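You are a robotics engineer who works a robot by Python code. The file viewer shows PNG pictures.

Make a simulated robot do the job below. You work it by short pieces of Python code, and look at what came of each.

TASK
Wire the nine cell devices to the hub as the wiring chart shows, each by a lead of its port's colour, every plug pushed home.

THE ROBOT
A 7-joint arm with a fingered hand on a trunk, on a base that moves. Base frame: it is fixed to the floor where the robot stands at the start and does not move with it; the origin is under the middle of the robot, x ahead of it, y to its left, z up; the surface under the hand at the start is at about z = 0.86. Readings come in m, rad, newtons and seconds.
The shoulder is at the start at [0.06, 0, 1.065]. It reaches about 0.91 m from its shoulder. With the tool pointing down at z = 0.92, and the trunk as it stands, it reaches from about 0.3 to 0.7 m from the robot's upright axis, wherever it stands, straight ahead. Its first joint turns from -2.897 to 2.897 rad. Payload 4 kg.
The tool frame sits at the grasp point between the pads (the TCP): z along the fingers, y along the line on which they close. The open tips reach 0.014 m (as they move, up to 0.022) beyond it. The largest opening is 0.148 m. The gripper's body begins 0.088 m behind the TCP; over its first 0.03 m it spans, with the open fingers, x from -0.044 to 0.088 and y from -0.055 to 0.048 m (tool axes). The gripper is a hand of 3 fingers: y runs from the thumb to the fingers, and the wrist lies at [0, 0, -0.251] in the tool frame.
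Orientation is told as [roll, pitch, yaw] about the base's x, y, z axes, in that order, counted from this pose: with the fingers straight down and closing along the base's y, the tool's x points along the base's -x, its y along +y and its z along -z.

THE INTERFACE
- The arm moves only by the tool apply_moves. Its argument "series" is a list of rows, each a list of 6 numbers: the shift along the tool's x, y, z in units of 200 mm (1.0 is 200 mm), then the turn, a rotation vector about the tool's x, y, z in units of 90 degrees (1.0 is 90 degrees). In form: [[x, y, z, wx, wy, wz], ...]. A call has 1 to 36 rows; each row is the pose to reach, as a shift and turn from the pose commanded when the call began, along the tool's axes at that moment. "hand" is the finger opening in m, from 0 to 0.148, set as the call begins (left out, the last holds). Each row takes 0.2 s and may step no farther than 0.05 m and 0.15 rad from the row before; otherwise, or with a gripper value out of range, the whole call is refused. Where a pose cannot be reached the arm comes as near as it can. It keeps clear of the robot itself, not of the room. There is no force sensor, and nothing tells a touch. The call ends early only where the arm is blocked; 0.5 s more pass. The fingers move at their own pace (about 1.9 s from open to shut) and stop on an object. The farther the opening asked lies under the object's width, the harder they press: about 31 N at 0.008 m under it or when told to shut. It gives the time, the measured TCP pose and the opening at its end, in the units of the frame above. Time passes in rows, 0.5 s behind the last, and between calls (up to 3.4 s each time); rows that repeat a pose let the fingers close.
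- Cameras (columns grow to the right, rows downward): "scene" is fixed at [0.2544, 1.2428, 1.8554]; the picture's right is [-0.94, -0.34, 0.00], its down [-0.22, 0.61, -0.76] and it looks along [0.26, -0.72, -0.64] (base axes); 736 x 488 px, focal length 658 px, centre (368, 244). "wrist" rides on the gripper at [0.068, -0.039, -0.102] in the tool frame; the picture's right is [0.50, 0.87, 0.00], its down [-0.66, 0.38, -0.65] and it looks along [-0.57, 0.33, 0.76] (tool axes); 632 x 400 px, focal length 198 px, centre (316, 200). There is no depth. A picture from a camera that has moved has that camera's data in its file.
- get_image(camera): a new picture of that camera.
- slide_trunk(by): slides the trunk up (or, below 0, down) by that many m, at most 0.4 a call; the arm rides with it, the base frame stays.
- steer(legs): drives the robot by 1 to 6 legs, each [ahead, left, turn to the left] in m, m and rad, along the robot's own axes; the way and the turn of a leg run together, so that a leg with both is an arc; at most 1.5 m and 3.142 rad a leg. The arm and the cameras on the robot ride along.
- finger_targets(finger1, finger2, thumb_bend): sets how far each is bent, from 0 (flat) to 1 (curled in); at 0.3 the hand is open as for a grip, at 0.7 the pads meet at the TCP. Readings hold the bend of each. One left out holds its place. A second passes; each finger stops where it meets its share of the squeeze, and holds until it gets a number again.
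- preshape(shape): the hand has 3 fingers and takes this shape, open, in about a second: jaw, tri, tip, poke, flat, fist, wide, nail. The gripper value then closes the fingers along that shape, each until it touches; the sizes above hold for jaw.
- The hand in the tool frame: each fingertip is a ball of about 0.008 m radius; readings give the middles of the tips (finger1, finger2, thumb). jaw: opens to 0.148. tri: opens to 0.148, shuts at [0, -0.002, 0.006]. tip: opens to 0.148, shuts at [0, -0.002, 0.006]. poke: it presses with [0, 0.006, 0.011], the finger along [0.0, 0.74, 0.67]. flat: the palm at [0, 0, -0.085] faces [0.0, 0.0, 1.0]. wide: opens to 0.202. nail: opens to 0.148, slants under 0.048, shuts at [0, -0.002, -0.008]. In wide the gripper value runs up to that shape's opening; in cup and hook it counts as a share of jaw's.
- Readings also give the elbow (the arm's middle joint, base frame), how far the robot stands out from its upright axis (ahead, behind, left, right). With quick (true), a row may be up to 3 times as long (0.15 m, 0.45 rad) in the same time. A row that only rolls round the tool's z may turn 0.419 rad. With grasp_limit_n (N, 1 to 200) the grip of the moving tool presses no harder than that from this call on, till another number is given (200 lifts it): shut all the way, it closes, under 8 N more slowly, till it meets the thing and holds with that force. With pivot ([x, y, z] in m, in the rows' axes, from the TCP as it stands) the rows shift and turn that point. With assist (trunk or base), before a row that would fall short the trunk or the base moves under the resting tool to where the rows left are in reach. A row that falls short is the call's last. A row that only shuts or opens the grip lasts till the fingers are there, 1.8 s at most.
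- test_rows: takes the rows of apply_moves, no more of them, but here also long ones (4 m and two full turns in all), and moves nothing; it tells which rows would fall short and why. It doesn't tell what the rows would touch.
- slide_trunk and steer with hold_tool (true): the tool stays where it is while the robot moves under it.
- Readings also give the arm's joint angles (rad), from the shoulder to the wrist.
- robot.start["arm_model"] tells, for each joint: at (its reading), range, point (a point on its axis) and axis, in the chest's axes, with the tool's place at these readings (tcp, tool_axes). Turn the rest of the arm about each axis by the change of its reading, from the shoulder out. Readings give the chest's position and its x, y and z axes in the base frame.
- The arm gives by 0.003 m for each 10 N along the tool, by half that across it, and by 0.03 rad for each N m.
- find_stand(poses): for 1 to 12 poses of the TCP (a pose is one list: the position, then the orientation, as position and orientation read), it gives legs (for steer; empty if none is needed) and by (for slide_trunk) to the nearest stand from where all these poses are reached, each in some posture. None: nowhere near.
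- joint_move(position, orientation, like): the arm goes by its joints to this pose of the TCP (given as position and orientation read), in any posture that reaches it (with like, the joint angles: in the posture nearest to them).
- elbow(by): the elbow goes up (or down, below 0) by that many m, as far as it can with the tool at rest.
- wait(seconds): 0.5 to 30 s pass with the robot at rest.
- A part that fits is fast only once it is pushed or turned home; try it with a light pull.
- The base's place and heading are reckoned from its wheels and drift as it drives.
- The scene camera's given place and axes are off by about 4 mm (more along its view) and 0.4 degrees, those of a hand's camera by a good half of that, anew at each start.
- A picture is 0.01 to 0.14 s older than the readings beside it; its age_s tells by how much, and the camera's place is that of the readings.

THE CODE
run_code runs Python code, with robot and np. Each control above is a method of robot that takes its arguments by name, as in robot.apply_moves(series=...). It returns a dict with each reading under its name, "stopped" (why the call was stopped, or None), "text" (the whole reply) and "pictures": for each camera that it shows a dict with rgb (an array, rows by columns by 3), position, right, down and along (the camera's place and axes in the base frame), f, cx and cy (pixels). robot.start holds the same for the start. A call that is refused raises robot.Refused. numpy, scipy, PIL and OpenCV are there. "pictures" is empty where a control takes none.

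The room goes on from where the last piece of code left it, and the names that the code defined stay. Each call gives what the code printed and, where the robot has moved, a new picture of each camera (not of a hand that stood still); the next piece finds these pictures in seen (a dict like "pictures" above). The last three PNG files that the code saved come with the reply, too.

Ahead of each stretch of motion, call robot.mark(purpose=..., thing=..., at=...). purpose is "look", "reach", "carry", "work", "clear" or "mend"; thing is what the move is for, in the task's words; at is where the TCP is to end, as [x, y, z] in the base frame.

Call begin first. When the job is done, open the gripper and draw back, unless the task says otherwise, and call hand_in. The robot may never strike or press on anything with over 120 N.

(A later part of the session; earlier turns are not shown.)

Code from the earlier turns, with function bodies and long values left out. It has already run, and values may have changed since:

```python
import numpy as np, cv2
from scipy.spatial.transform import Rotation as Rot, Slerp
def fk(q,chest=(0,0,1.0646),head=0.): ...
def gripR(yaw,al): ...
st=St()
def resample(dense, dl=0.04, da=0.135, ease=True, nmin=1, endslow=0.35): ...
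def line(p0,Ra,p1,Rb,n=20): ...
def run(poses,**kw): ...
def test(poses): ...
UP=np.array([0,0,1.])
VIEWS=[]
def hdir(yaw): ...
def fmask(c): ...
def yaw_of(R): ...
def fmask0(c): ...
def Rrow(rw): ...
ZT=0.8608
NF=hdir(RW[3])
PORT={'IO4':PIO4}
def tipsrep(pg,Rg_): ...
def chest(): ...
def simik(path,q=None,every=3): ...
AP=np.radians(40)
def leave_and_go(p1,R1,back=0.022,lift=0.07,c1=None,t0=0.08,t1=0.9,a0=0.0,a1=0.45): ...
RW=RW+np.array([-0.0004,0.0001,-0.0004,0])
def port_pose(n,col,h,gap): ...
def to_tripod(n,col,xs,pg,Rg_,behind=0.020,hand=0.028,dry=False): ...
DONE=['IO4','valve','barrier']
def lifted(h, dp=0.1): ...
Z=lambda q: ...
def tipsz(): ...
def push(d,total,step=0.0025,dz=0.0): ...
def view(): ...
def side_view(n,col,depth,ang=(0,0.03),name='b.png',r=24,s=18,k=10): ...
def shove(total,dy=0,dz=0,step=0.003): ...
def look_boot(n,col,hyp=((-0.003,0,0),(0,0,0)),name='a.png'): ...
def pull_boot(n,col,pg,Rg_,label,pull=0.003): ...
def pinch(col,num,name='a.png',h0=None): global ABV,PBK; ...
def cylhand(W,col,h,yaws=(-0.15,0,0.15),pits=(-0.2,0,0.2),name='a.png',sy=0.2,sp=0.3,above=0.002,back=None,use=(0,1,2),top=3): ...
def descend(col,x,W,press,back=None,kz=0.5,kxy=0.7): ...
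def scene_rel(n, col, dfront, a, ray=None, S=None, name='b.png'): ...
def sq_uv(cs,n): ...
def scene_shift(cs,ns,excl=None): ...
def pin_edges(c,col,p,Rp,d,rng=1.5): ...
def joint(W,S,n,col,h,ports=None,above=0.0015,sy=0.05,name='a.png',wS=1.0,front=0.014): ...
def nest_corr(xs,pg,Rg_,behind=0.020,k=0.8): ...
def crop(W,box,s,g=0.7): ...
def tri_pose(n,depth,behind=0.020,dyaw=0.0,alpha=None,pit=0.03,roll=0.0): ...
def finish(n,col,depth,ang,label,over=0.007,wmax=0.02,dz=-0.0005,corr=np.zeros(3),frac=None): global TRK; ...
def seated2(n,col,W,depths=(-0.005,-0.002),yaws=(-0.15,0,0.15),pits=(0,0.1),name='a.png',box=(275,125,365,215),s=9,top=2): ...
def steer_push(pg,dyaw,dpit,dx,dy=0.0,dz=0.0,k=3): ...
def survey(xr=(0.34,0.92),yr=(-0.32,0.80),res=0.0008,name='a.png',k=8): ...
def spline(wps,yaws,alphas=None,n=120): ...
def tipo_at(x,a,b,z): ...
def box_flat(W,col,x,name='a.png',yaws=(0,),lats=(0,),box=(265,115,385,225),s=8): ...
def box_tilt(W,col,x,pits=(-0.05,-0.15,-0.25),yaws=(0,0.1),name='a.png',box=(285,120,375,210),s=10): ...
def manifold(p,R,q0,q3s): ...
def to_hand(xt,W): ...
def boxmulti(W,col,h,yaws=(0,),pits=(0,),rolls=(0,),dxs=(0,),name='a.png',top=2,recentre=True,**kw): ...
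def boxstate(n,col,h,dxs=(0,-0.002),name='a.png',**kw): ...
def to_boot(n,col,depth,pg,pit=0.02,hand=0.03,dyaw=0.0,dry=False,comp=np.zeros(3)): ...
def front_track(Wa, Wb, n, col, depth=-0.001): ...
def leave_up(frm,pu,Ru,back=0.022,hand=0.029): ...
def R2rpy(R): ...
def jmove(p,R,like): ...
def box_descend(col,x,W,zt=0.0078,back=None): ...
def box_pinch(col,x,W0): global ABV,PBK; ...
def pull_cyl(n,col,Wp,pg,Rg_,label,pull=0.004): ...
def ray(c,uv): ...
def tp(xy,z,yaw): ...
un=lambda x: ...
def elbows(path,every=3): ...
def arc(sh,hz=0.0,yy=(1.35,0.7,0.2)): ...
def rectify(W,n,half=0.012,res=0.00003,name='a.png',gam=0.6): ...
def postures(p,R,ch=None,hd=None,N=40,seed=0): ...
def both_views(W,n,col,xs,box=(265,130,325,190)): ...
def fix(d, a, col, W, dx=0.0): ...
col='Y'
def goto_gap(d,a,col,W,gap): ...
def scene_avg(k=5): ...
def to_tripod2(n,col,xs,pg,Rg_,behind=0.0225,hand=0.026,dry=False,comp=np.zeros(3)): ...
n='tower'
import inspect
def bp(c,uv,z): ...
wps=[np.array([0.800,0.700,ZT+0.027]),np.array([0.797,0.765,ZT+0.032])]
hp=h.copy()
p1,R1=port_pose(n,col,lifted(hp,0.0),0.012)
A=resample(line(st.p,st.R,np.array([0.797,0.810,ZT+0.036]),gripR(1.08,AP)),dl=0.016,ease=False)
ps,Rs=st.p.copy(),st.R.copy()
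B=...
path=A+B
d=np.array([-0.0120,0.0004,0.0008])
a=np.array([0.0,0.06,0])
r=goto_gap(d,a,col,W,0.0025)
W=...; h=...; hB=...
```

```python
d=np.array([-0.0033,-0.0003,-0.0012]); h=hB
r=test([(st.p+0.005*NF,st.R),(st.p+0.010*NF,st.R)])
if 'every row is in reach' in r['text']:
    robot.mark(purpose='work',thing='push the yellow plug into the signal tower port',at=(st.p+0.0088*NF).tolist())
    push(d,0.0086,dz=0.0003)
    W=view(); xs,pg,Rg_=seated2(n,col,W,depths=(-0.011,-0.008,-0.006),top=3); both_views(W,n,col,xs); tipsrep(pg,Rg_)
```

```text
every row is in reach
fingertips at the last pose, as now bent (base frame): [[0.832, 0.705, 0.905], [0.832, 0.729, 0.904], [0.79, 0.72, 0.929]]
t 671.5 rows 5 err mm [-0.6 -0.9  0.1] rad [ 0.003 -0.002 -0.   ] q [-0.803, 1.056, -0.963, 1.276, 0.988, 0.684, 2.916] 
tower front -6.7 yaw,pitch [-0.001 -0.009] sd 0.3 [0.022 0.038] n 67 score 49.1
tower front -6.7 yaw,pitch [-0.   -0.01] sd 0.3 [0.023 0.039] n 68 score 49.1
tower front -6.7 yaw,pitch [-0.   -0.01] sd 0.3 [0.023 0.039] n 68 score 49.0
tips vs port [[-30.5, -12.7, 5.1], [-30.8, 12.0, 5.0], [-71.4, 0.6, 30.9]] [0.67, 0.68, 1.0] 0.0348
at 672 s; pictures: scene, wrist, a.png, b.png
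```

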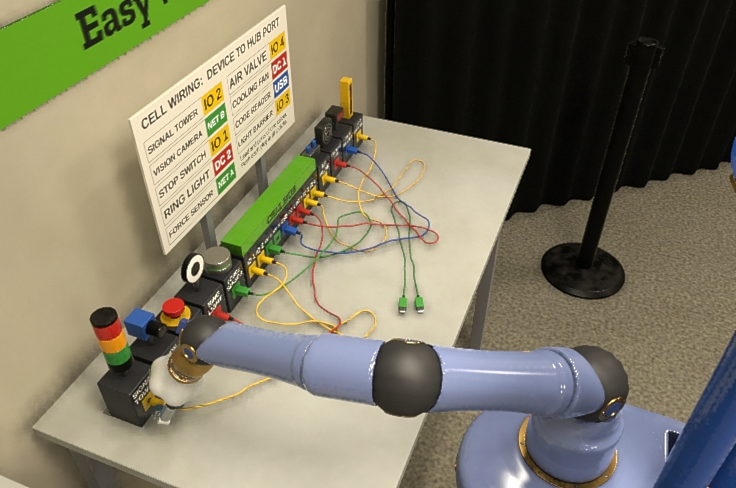

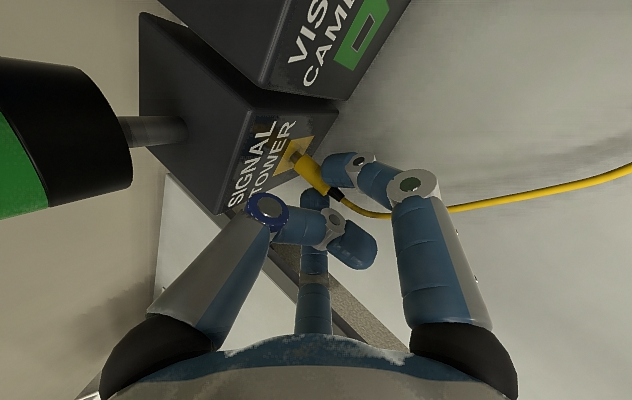

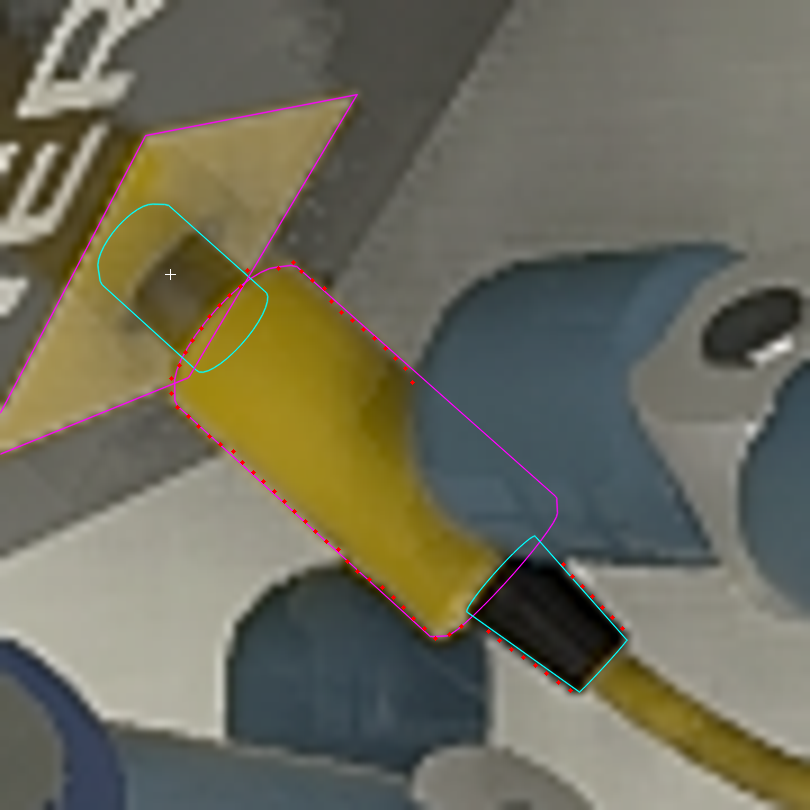

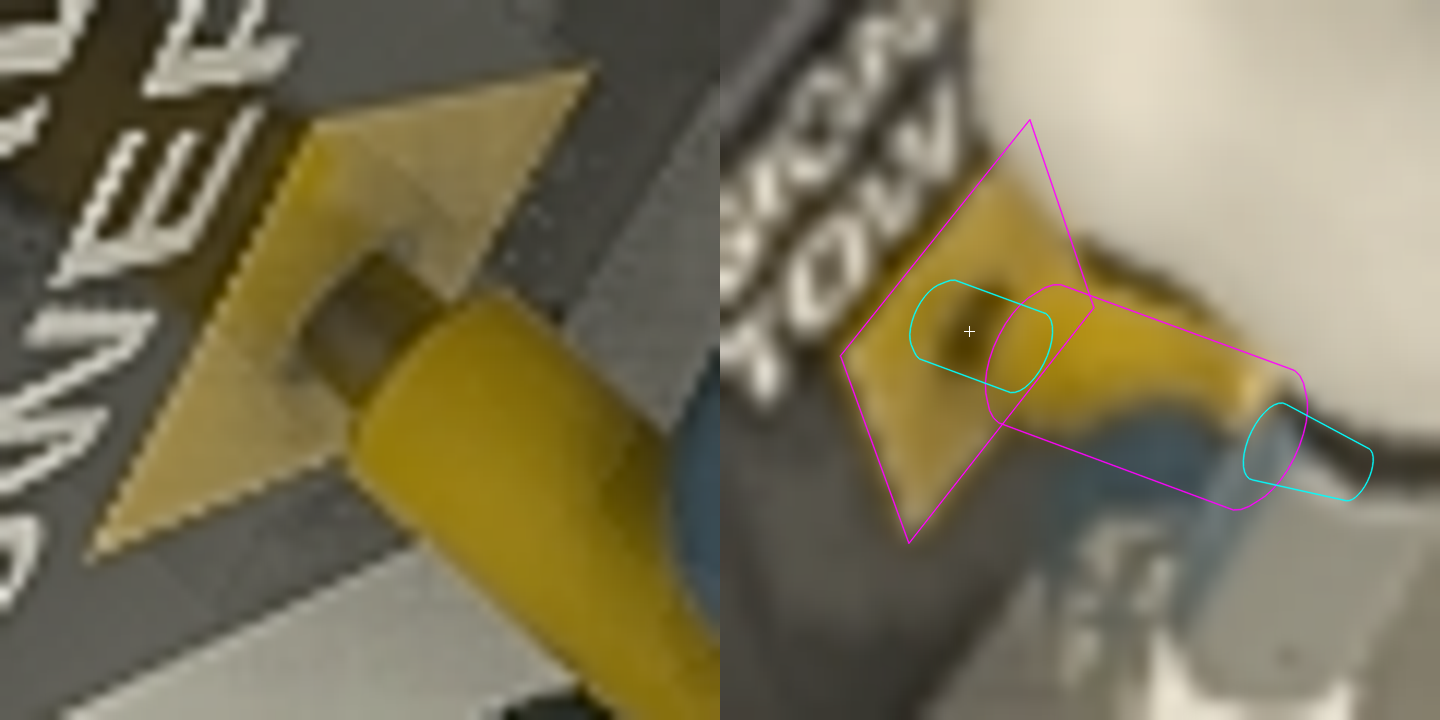

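```python
shove(0.0018,dy=0.0002,dz=0.0,step=0.002)
W=view(); xs,pg,Rg_=seated2(n,col,W,depths=(-0.007,-0.005),top=1); tipsrep(pg,Rg_)
if xs[0]>-0.007:
    st.last=robot.finger_targets(finger1=0.635,finger2=0.635)
    W=view(); xs,pg,Rg_=seated2(n,col,W,depths=(-0.007,-0.005),top=2); tipsrep(pg,Rg_)
    to_tripod(n,col,xs,pg,Rg_,dry=True)
```

```text
t 672.2 rows 1 err mm [-1.  -0.1 -0.2] rad [ 0.003 -0.002  0.002] q [-0.798, 1.059, -0.962, 1.271, 0.99, 0.686, 2.915] 
tower front -6.0 yaw,pitch [0.021 0.021] sd 0.3 [0.021 0.036] n 68 score 50.5
tips vs port [[-29.2, -13.4, 4.5], [-30.4, 11.1, 4.5], [-70.1, -0.1, 30.3]] [0.67, 0.68, 1.0] 0.0347
tower front -5.9 yaw,pitch [0.015 0.082] sd 0.2 [0.016 0.028] n 86 score 57.8
tower front -5.9 yaw,pitch [0.018 0.078] sd 0.2 [0.016 0.028] n 86 score 57.6
tips vs port [[-30.3, -19.2, 0.3], [-30.1, 19.9, 0.7], [-68.7, -0.3, 27.9]] [0.63, 0.63, 1.0] 0.0356
every row is in reach
fingertips at the last pose, as now bent (base frame): [[0.844, 0.699, 0.888], [0.846, 0.737, 0.888], [0.798, 0.72, 0.886]]
0 [-0.82  1.04 -0.97  1.31  0.99  0.68  2.9 ] 0.0
2 [-0.87  0.93 -0.86  1.54  1.11  0.34  2.71] 0.0
4 [-1.14  1.21 -1.2   1.73  2.24  0.43  1.93] 0.0
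6 [-1.27  1.54 -1.39  1.83  2.75  0.54  1.83] 0.0
8 [-1.27  1.77 -1.5   1.79  2.78  0.57  2.05] 0.0
9 [-1.26  1.77 -1.5   1.78  2.78  0.57  2.05] 0.0
at 673 s; pictures: scene, wrist, a.png
```

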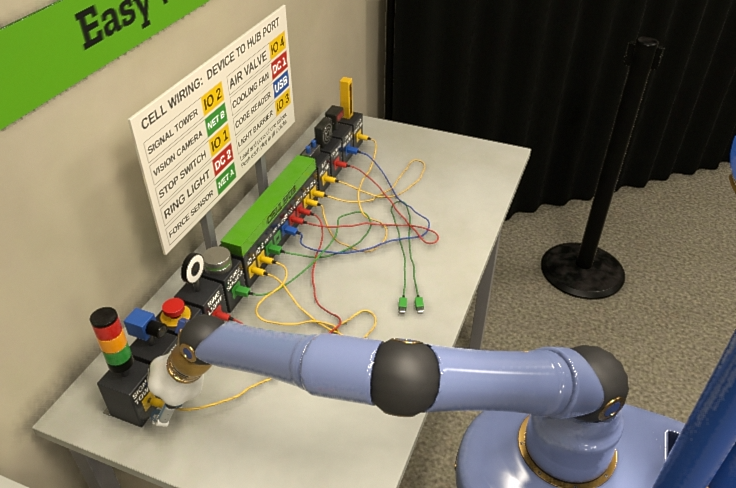

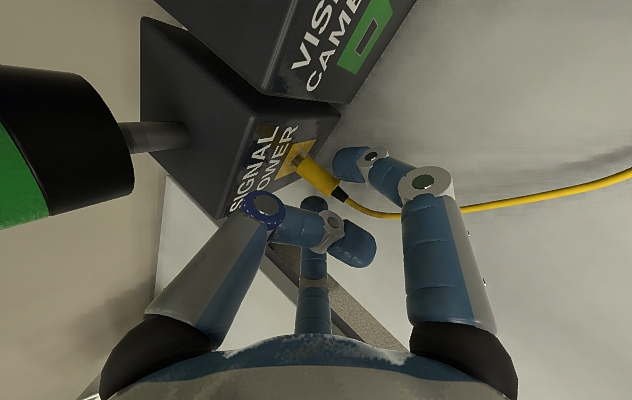

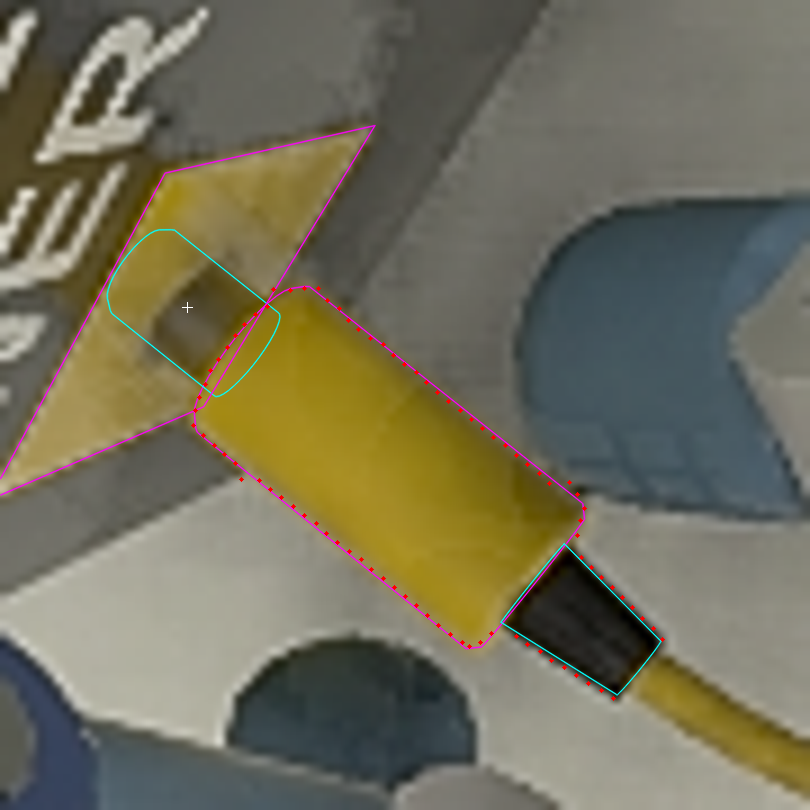

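```python
ch,hd=chest(); print(fk(np.array([-1.26,1.77,-1.5,1.78,2.78,0.57,2.05]),ch,hd)[2][[3,5]].round(3))
robot.mark(purpose='reach',thing='yellow plug in the signal tower port (firm grip)',at=(PORT[n]-0.031*NF).tolist())
r=to_tripod(n,col,xs,pg,Rg_)
W=view(); xs,pg,Rg_=seated2(n,col,W,depths=(-0.007,-0.005),top=2); tipsrep(pg,Rg_); cor=nest_corr(xs,pg,Rg_)
```

```text
[[0.292 0.859 0.994]
 [0.589 0.726 0.977]]
every row is in reach
fingertips at the last pose, as now bent (base frame): [[0.844, 0.699, 0.888], [0.846, 0.737, 0.888], [0.798, 0.72, 0.886]]
t 675.7 rows 10 err mm [ 0.3 -1.7  1.1] rad [-0.003 -0.002 -0.002] q [-0.22, 0.892, 0.201, 1.777, 0.536, -0.888, 2.742] 
tower front -5.7 yaw,pitch [0.059 0.013] sd 0.8 [0.026 0.03 ] n 61 score 43.3
tower front -5.5 yaw,pitch [0.045 0.027] sd 0.8 [0.027 0.031] n 62 score 42.8
tips vs port [[-29.5, -21.0, -10.0], [-29.7, 18.1, -9.7], [-19.9, -1.3, 21.1]] [0.63, 0.63, 0.62] 0.0281
nest off mm [-0.4 -0.3  0.6]
at 676 s; pictures: scene, wrist, a.png
```

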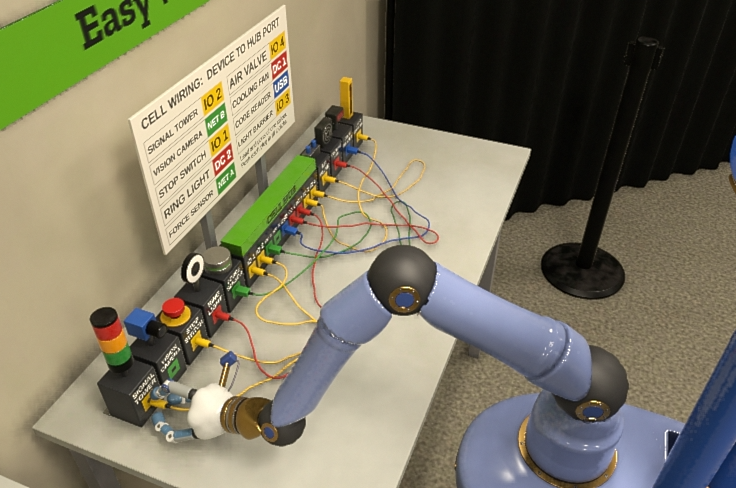

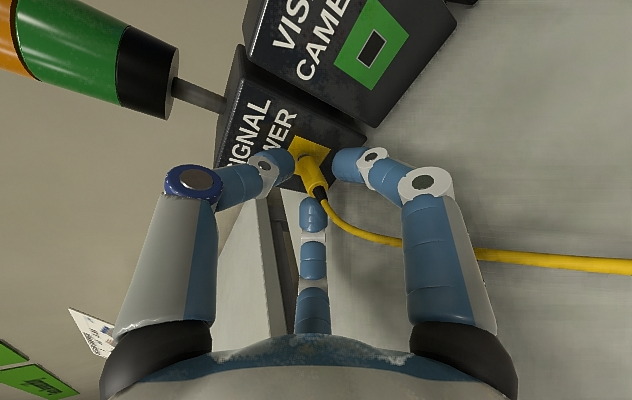

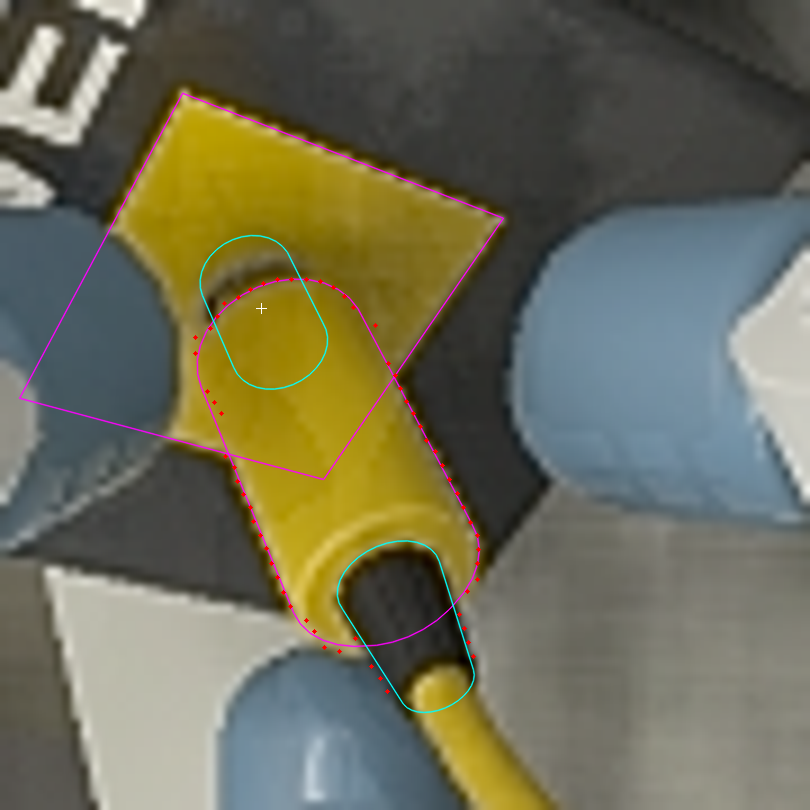

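```python
robot.mark(purpose='work',thing='push the yellow plug home in the signal tower port',at=(st.p+0.0135*NF).tolist())
pc=st.p+Rrow(RW)@np.array([0.0,0.0007,-0.0004])
run([(pc,st.R)]*3,hand=0.0)
W=view(); xs,pg,Rg_=seated2(n,col,W,depths=(-0.007,-0.005),top=2,name=None); tipsrep(pg,Rg_)
print('lag',((-Rg_.T@pg-Rrow(RW).T@(st.p-PORT[n]))*1e3).round(1))
if abs(xs[1])<0.1 and abs(xs[2])<0.1:
    shove(0.0135,dy=float(np.clip(xs[1]*0.012,-0.001,0.001)),dz=float(np.clip(xs[2]*0.012,-0.001,0.001)))
    W=view(); xs,pg,Rg_=seated2(n,col,W,depths=(-0.004,-0.002,0),yaws=(-0.05,0.05),pits=(-0.03,0.05),top=3); tipsrep(pg,Rg_)
    print('lag',((-Rg_.T@pg-Rrow(RW).T@(st.p-PORT[n]))*1e3).round(1))
```

```text
t 677.4 rows 3 err mm [ 1.2 -0.7  1.9] rad [-0.003 -0.003  0.001] q [-0.222, 0.897, 0.201, 1.77, 0.534, -0.888, 2.742] 
tower front -3.4 yaw,pitch [-0.049  0.136] sd 0.8 [0.043 0.048] n 43 score 21.8
tower front -3.4 yaw,pitch [-0.056  0.14 ] sd 0.8 [0.047 0.053] n 43 score 21.4
tips vs port [[-28.8, -12.0, -6.2], [-27.9, 9.0, -5.0], [-23.2, 0.6, 10.6]] [0.67, 0.69, 0.67] 0.0095
lag [ 1.6 -1.   2.7]
at 678 s; pictures: scene, wrist
```

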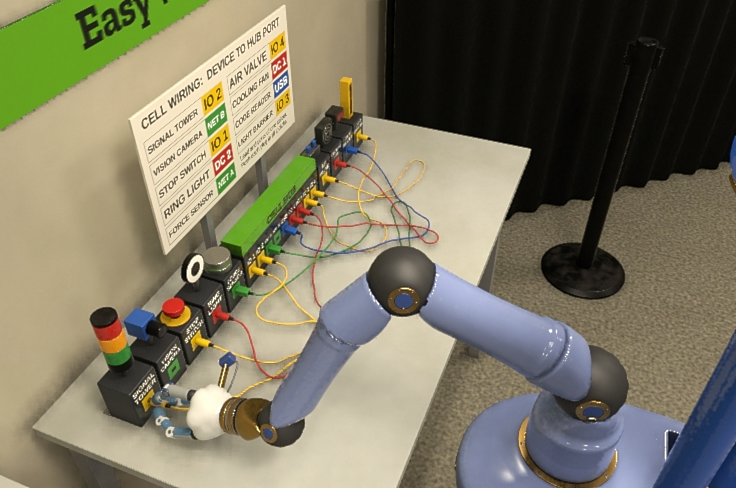

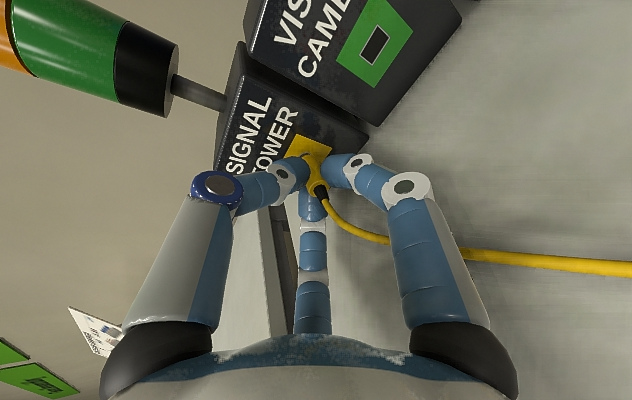

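```python
xs,pg,Rg_=seated2(n,col,W,depths=(-0.007,-0.005,-0.003),yaws=(-0.1,0,0.1),pits=(-0.05,0.05,0.15),top=6)
for i in (305,333):
    V=VIEWS[i]; print(i,V['read']['t'])
```

```text
tower front -4.1 yaw,pitch [-0.022  0.095] sd 1.0 [0.045 0.05 ] n 39 score 22.9
tower front -3.5 yaw,pitch [-0.041  0.126] sd 0.9 [0.043 0.048] n 43 score 21.5
tower front -5.7 yaw,pitch [0.044 0.021] sd 1.2 [0.039 0.044] n 33 score 21.3
tower front -3.3 yaw,pitch [-0.056  0.142] sd 0.8 [0.045 0.05 ] n 43 score 21.3
tower front -3.2 yaw,pitch [-0.067  0.148] sd 0.8 [0.048 0.053] n 43 score 21.2
tower front -0.9 yaw,pitch [-0.131  0.215] sd 0.7 [0.057 0.063] n 45 score 20.9
305 576.3
333 634.8
at 678 s; pictures: a.png
```

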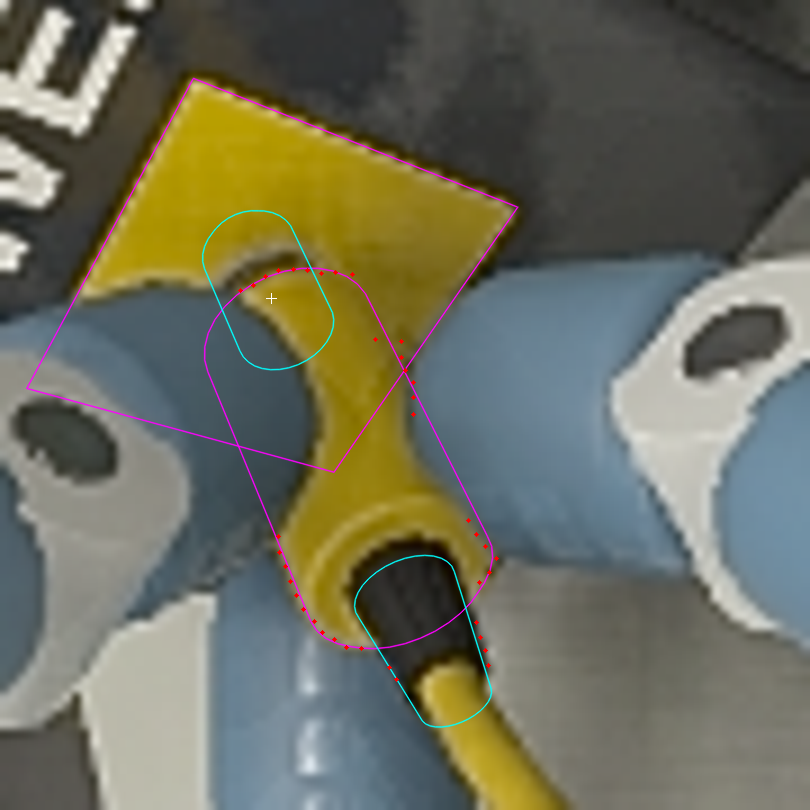

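```python
shove(0.0145,dy=0.0005,dz=0.001)
W=view(); xs,pg,Rg_=seated2(n,col,W,depths=(-0.004,-0.002,0),yaws=(-0.05,0.05),pits=(-0.03,0.05),top=4); tipsrep(pg,Rg_)
print('lag',((-Rg_.T@pg-Rrow(RW).T@(st.p-PORT[n]))*1e3).round(1))
_=side_view(n,col,0.0,ang=(0,0))
```

```text
t 679.0 rows 5 err mm [-4.6 -0.2  0.5] rad [-0.003  0.001  0.001] q [-0.218, 0.911, 0.199, 1.731, 0.543, -0.862, 2.723] 
tower front 0.6 yaw,pitch [-0.027  0.06 ] sd 0.7 [0.036 0.04 ] n 43 score 28.5
tower front 0.6 yaw,pitch [-0.029  0.063] sd 0.7 [0.037 0.041] n 43 score 28.1
tower front 0.7 yaw,pitch [-0.031  0.065] sd 0.7 [0.039 0.043] n 42 score 27.5
tower front 0.8 yaw,pitch [-0.037  0.073] sd 0.7 [0.041 0.046] n 41 score 26.6
tips vs port [[-20.7, -10.1, -7.4], [-20.2, 10.2, -4.5], [-16.4, 1.2, 10.3]] [0.68, 0.69, 0.67] 0.0103
lag [-5.1 -0.3  2.3]
at 679 s; pictures: scene, wrist, a.png, b.png
```

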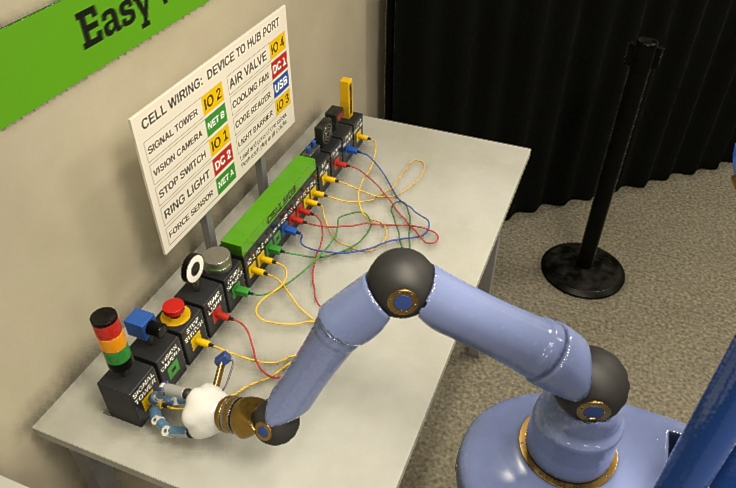

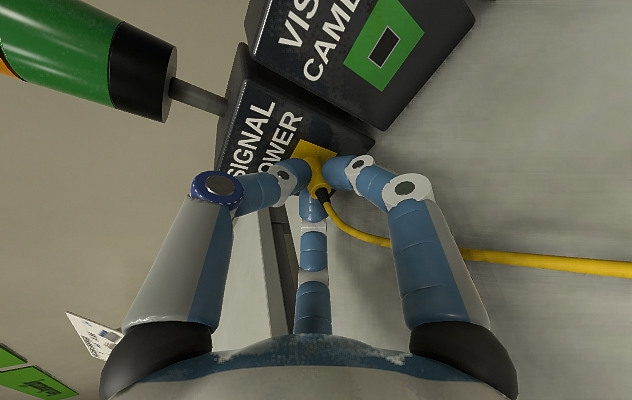

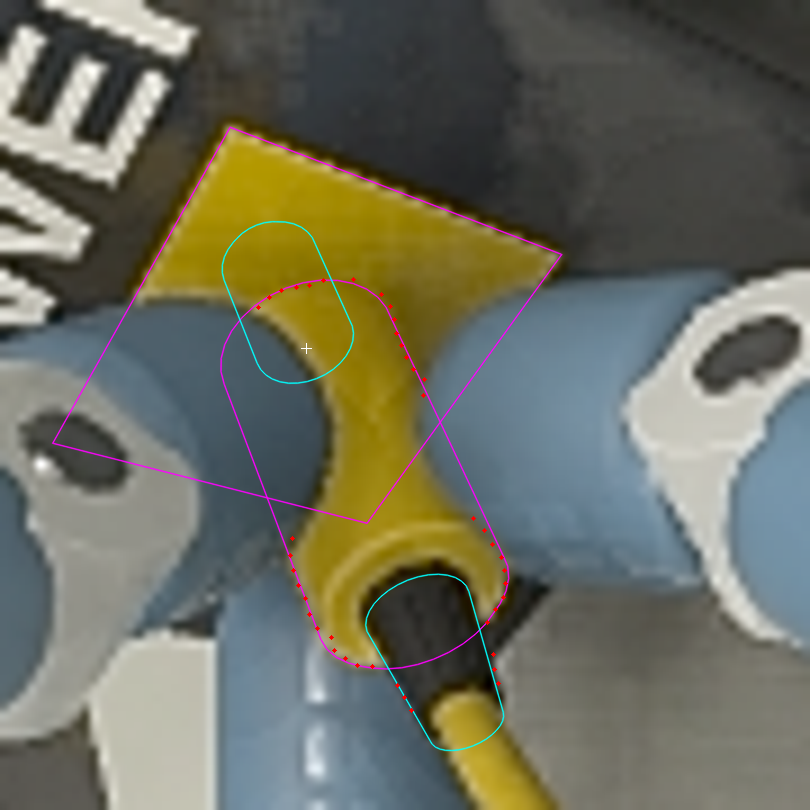

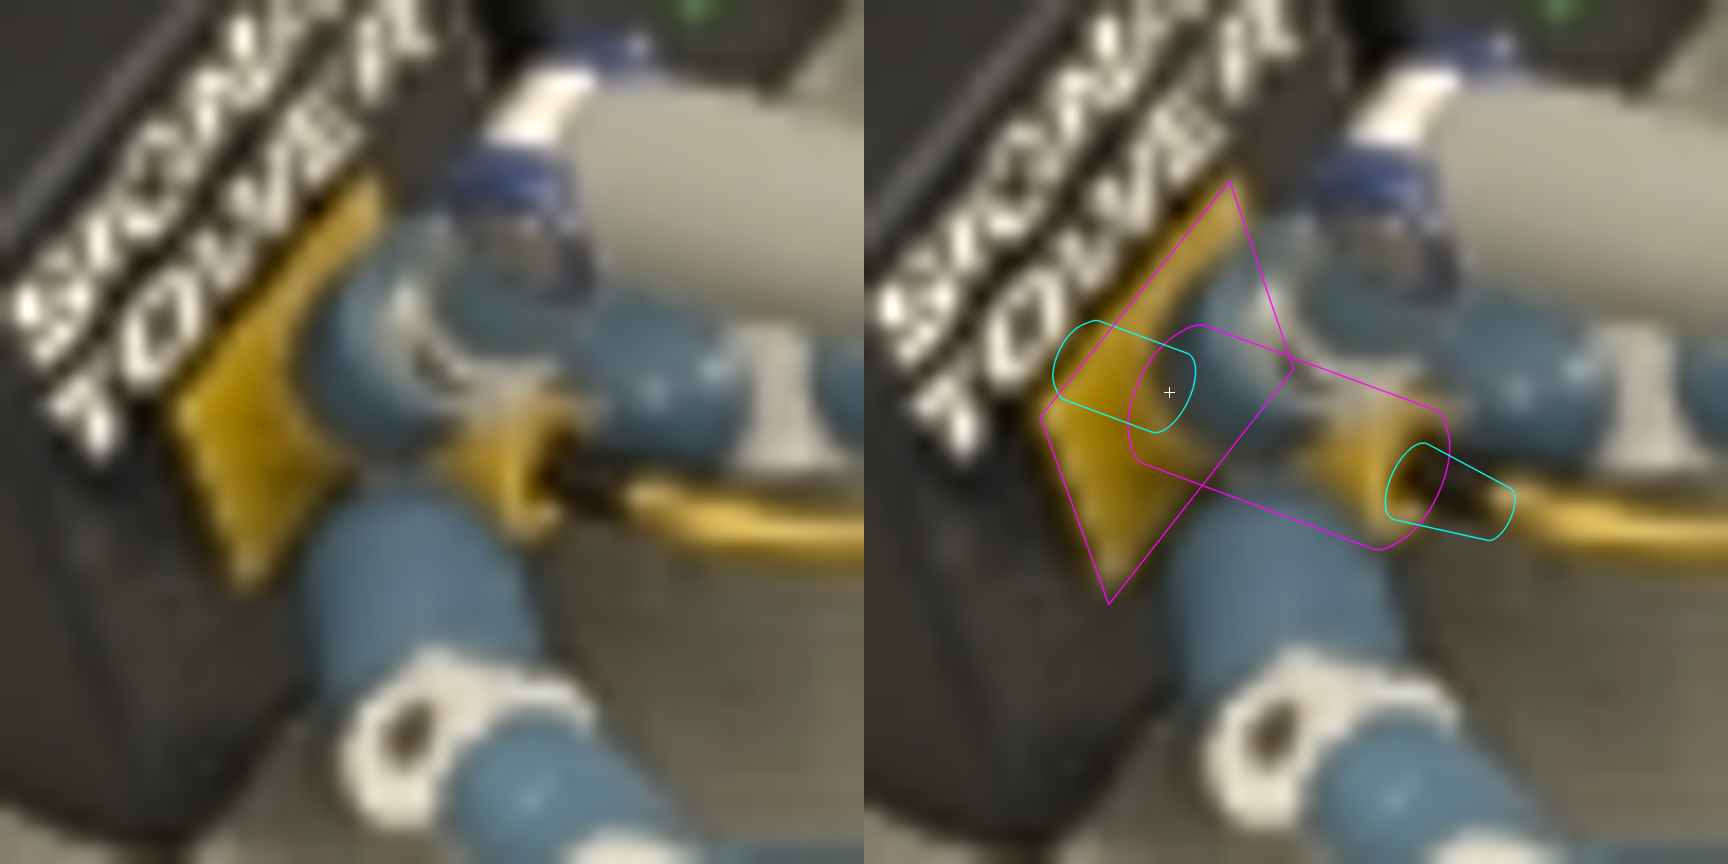

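```python
W2,xs2,pg2,Rg2=pull_cyl(n,col,W,pg,Rg_,'the signal tower port',pull=0.0045)
_=side_view(n,col,0.0,ang=(0,0))
```

```text
t 679.7 rows 2 err mm [ 3.8 -1.3  1. ] rad [-0.003 -0.     0.001] q [-0.216, 0.904, 0.202, 1.749, 0.536, -0.874, 2.73] 
tower front 0.9 yaw,pitch [-0.004  0.046] sd 0.7 [0.037 0.04 ] n 38 score 24.3
tower front 1.3 yaw,pitch [-0.033  0.074] sd 0.6 [0.035 0.038] n 40 score 24.2
tower front 0.3 yaw,pitch [0.029 0.015] sd 0.7 [0.033 0.035] n 37 score 23.9
tips vs port [[-22.0, -10.9, -7.3], [-21.5, 9.4, -4.4], [-15.9, 0.3, 11.4]] [0.68, 0.69, 0.67] 0.01
hand moved [-1.3 -0.8  0.1] lag [ 3.2 -1.   1.3] plug vs hand (np.float64(0.0018792297100222676), np.float64(0.673643988219774), np.float64(0.9902529915651248))
at 680 s; pictures: scene, wrist, a.png, b.png
```

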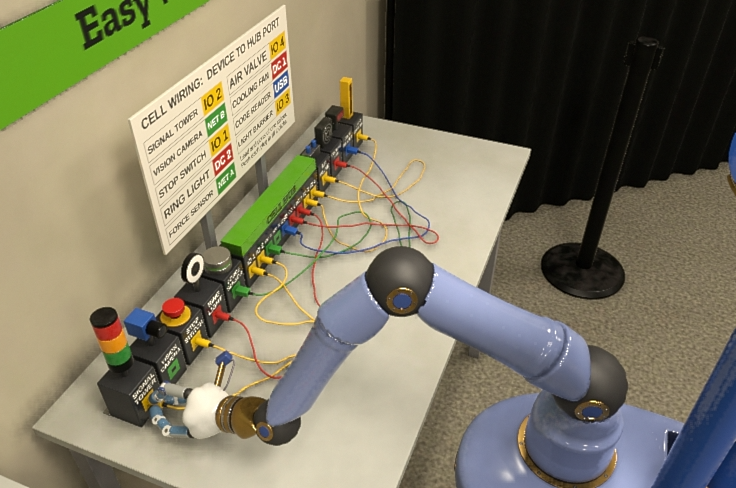

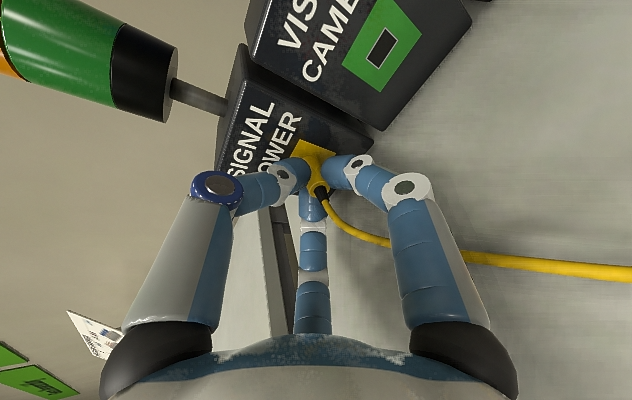

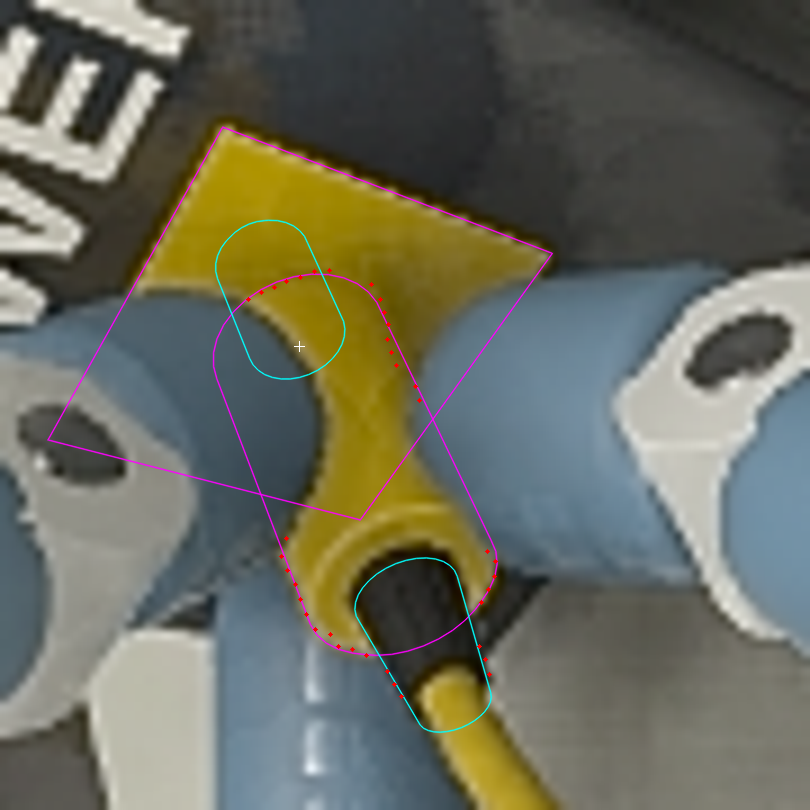

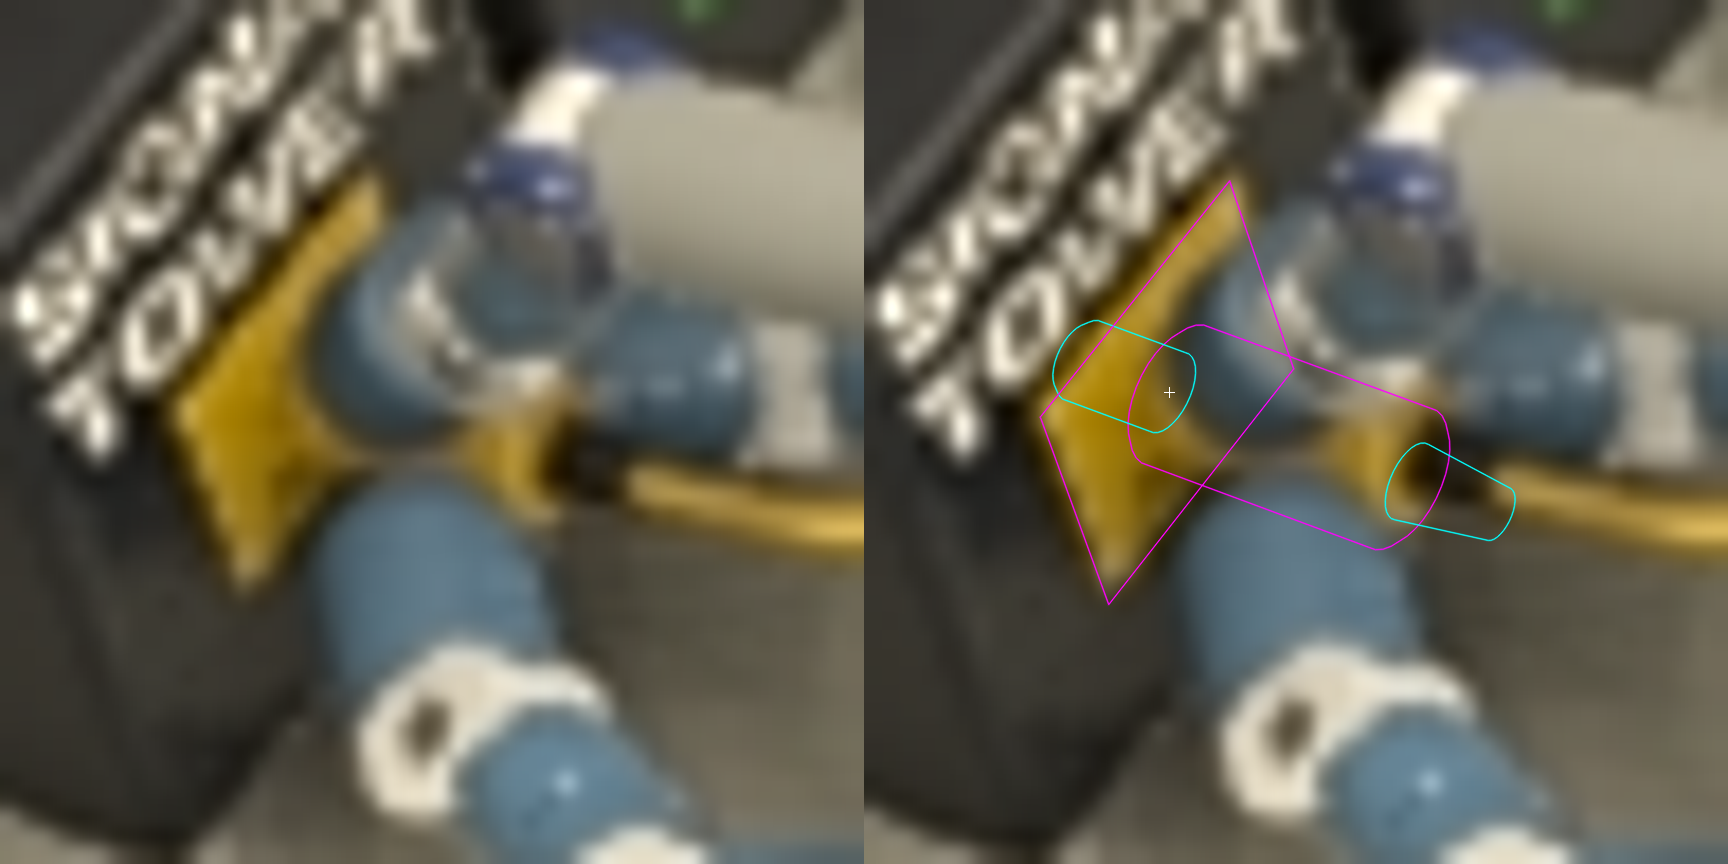

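```python
DONE.append('tower')
S=survey(xr=(0.40,0.92),yr=(-0.15,0.80),res=0.00065)
```

```text
at 680 s; pictures: a.png
```

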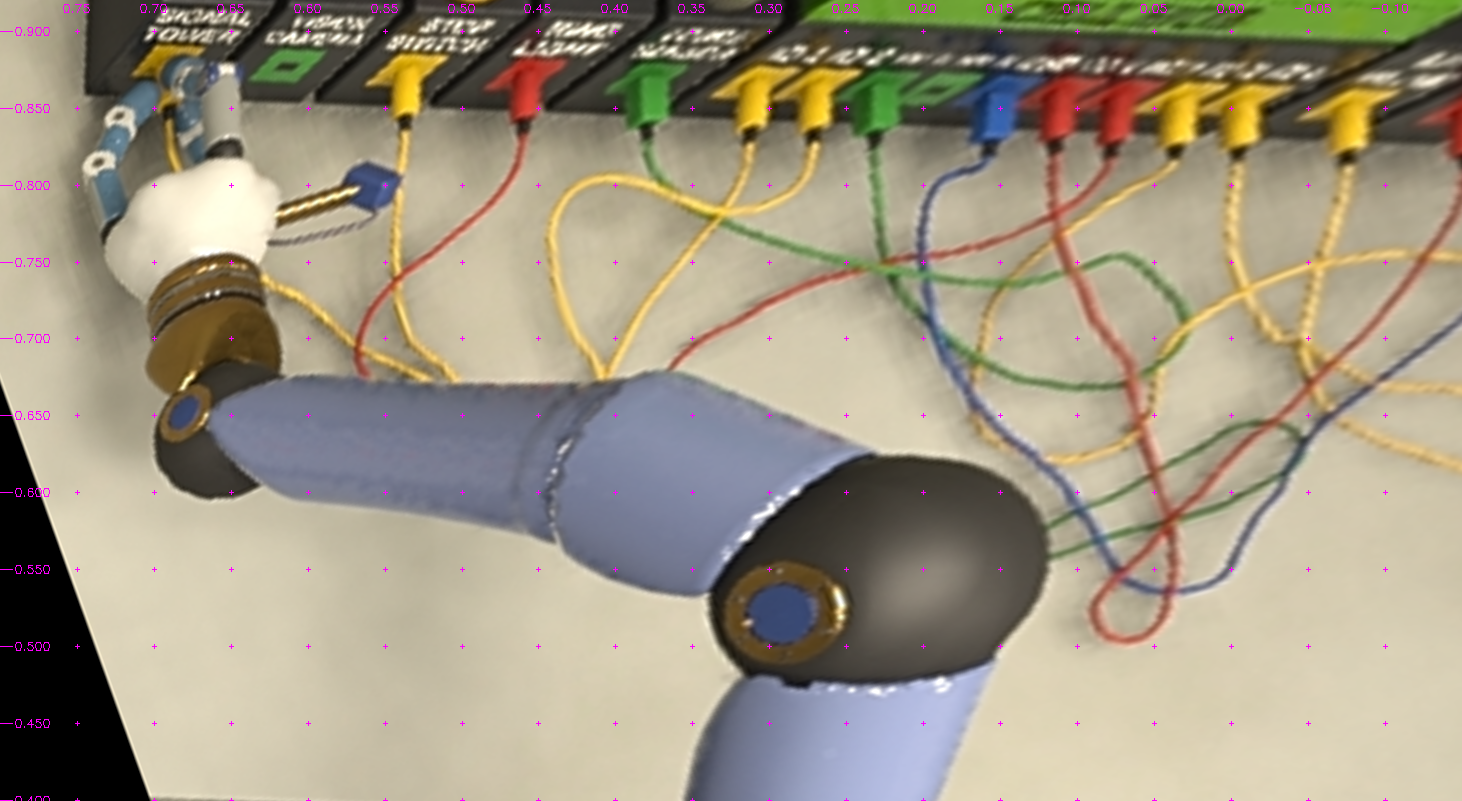

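```python
for i,V in enumerate(VIEWS):
    r=V['read']; p=np.array(r['position'])
    if 'cmd' in V:
        nn=min(PORT,key=lambda k:np.linalg.norm(PORT[k]-p))
        if nn in('force','NETA') and np.linalg.norm(PORT[nn]-p)<0.07: print(i,round(r['t'],1),nn,r['bend'],(Rrow(RW).T@(V['cmd'][0]-PORT[nn])*1e3).round(0))
```

```text
89 184.1 NETA [0.65, 0.65, 1.0] [-47.  -3.  16.]
92 194.2 NETA [0.65, 0.65, 1.0] [-50.  -4.  16.]
93 195.1 NETA [0.65, 0.65, 1.0] [-40.  -4.  16.]
94 196.1 NETA [0.65, 0.64, 1.0] [-35.  -4.  15.]
95 196.7 NETA [0.65, 0.64, 1.0] [-33.  -5.  14.]
96 197.4 NETA [0.65, 0.64, 1.0] [-31.  -5.  14.]
97 198.6 NETA [0.62, 0.62, 1.0] [-31.  -5.  14.]
98 201.0 NETA [0.62, 0.62, 0.61] [-38.  -4.  -1.]
99 202.5 NETA [0.67, 0.67, 0.66] [-38.  -4.  -1.]
100 204.2 NETA [0.68, 0.68, 0.67] [-24.  -4.  -2.]
101 205.4 NETA [0.6, 0.61, 0.59] [-38.  -4.  -4.]
102 207.1 NETA [0.69, 0.72, 0.65] [-38.  -4.  -4.]
103 208.7 NETA [0.62, 0.62, 0.62] [-54.  -5.  -1.]
104 210.4 NETA [0.71, 0.69, 0.69] [-54.  -5.  -1.]
105 211.8 NETA [0.71, 0.7, 0.69] [-40.  -6.  -1.]
106 212.7 NETA [0.71, 0.7, 0.69] [-50.  -6.   0.]
180 363.4 force [0.66, 0.66, 1.0] [-48.  -4.  11.]
181 364.3 force [0.66, 0.66, 1.0] [-39.  -4.  12.]
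182 365.9 force [0.65, 0.66, 1.0] [-27.  -4.  13.]
183 365.9 force [0.65, 0.66, 1.0] [-27.  -4.  13.]
184 366.7 force [0.66, 0.66, 1.0] [-23.  -4.  13.]
185 367.5 force [0.61, 0.62, 1.0] [-23.  -4.  13.]
186 369.8 force [0.62, 0.62, 0.62] [-52.  -5.   1.]
187 371.3 force [0.68, 0.7, 0.69] [-52.  -5.   1.]
188 373.1 force [0.68, 0.71, 0.71] [-37.  -5.   3.]
189 374.0 force [0.69, 0.72, 0.71] [-50.  -3.   3.]
at 680 s; pictures: none, as the robot has not moved
```

```python
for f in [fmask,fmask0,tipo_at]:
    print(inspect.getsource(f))
V=VIEWS[-5]
for i in range(len(VIEWS)-8,len(VIEWS)): print(i,VIEWS[i]['read']['t'],VIEWS[i]['read']['bend'])
cp=np.array([0.068,-0.039,-0.102]); rt=np.array([0.5,0.866,0]); dn=np.array([-0.66,0.38,-0.65]); al=np.array([-0.57,0.33,0.76])
nrm=np.array([0.5,-0.866,0])
for uv in [(372,157),(423,182)]:
    d_=al+rt*(uv[0]-316)/198+dn*(uv[1]-200)/198
    t=(0.009-cp@nrm)/(d_@nrm); P=cp+t*d_-0.009*nrm
    print(uv,(P*1e3).round(1),'heading frame',((gripR(0,AP)@P)*1e3).round(1))
print('tip',(gripR(0,AP)@np.array(VIEWS[-6]['read']['fingertips'][0])*1e3).round(1),VIEWS[-6]['read']['bend'])
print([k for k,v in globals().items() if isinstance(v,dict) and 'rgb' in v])
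```

```text
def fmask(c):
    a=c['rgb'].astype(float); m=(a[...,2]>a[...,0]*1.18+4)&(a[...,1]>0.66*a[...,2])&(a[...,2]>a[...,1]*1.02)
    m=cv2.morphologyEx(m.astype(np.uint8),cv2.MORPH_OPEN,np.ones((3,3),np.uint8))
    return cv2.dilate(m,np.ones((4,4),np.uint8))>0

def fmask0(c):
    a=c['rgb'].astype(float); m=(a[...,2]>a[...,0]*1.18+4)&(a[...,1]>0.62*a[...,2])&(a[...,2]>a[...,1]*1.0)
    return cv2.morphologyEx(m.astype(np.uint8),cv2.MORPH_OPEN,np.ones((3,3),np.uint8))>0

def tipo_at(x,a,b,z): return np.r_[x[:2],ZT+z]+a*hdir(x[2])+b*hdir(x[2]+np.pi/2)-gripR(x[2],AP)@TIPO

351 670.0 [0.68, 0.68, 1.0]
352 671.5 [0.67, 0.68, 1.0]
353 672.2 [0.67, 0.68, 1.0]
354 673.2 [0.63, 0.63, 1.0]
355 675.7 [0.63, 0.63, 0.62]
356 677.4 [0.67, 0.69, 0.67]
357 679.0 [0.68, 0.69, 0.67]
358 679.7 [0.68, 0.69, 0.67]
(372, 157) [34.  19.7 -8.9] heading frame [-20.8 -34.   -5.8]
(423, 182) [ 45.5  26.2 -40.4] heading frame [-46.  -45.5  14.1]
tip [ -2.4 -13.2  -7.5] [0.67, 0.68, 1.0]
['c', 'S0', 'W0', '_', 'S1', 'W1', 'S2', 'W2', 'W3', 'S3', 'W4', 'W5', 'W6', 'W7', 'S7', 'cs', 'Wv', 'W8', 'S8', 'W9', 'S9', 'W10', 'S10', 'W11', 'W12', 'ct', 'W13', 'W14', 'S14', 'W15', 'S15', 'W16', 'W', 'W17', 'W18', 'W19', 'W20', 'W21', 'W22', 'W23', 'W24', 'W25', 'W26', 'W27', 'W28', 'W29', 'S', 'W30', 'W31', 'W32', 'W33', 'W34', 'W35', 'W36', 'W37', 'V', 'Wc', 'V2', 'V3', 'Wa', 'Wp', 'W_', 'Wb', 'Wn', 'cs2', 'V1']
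at 680 s; pictures: none, as the robot has not moved
```

```python
col='G'
xa=np.array([0.516,0.3185,1.80]); xb=np.array([0.481,0.3065,1.92]); ym=1.86
def rollR(yaw,al,ro): return Rot.from_rotvec(hdir(yaw)*ro).as_matrix()@gripR(yaw,al)
Rn=rollR(ym,AP,-0.10)
tl=np.array([-0.0545,0.0315,0.011]); tr=tl*[-1,1,1]
gap=np.r_[0.5*(xa[:2]-0.014*hdir(xa[2])[:2]+xb[:2]-0.014*hdir(xb[2])[:2]),ZT+0.042]
pn=gap-Rn@tl; print(pn,'left',pn+Rn@tl,'right',pn+Rn@tr)
path=leave_and_go(pn,Rn,back=0.03,lift=0.12,c1=0.09*UP,t1=1.0)
print(len(path)); r=test(path); simik(path,every=3)
for p,R in path: print(p.round(3),round(yaw_of(R),2),'tips z',((p+R@tl)[2]-ZT).round(3),((p+R@tr)[2]-ZT).round(3))
```

```text
[0.54685216 0.33010557 0.93677197] left [0.50248546 0.29910555 0.9028    ] right [0.6064369  0.33003586 0.91368184]
21
every row is in reach
fingertips at the last pose, as now bent (base frame): [[0.559, 0.331, 0.929], [0.539, 0.327, 0.929], [0.543, 0.341, 0.94]]
0 [-0.22  0.9   0.2   1.76  0.54 -0.88  2.74] 0.0
3 [-0.22  0.77  0.22  1.91  0.6  -0.86  2.72] 0.0
6 [ 0.1   0.44  0.32  2.07  0.29 -0.3   2.69] 0.0
9 [ 0.96  0.47  1.01  2.04 -0.    0.19  2.4 ] 0.0
12 [ 1.4   0.73  1.29  1.93 -0.1   0.64  1.91] 0.0
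15 [ 1.47  0.95  1.29  1.66 -0.22  1.12  1.51] 0.0
18 [ 1.38  1.12  1.23  1.36 -0.36  1.54  1.14] 0.0
20 [ 1.33  1.18  1.21  1.27 -0.43  1.63  1.02] 0.0
[0.832 0.72  0.902] -0.03 tips z 0.008 0.008
[0.823 0.72  0.902] -0.03 tips z 0.008 0.008
[0.802 0.721 0.904] -0.03 tips z 0.01 0.01
[0.794 0.717 0.923] -0.03 tips z 0.029 0.03
[0.777 0.701 0.947] 0.04 tips z 0.052 0.054
[0.761 0.682 0.962] 0.14 tips z 0.066 0.071
[0.745 0.659 0.973] 0.24 tips z 0.077 0.084
[0.728 0.635 0.982] 0.34 tips z 0.086 0.094
[0.711 0.609 0.989] 0.45 tips z 0.093 0.102
[0.694 0.582 0.994] 0.57 tips z 0.099 0.109
[0.676 0.553 0.998] 0.7 tips z 0.103 0.114
[0.658 0.523 0.999] 0.82 tips z 0.105 0.116
[0.641 0.494 1.   ] 0.95 tips z 0.105 0.116
[0.624 0.465 0.999] 1.08 tips z 0.104 0.115
[0.607 0.437 0.996] 1.21 tips z 0.101 0.112
[0.592 0.41  0.991] 1.34 tips z 0.096 0.107
[0.577 0.384 0.984] 1.47 tips z 0.09 0.101
[0.564 0.361 0.975] 1.6 tips z 0.08 0.091
[0.553 0.341 0.961] 1.73 tips z 0.066 0.077
[0.548 0.332 0.947] 1.82 tips z 0.052 0.063
[0.547 0.33  0.937] 1.86 tips z 0.042 0.053
at 680 s; pictures: scene, wrist
```

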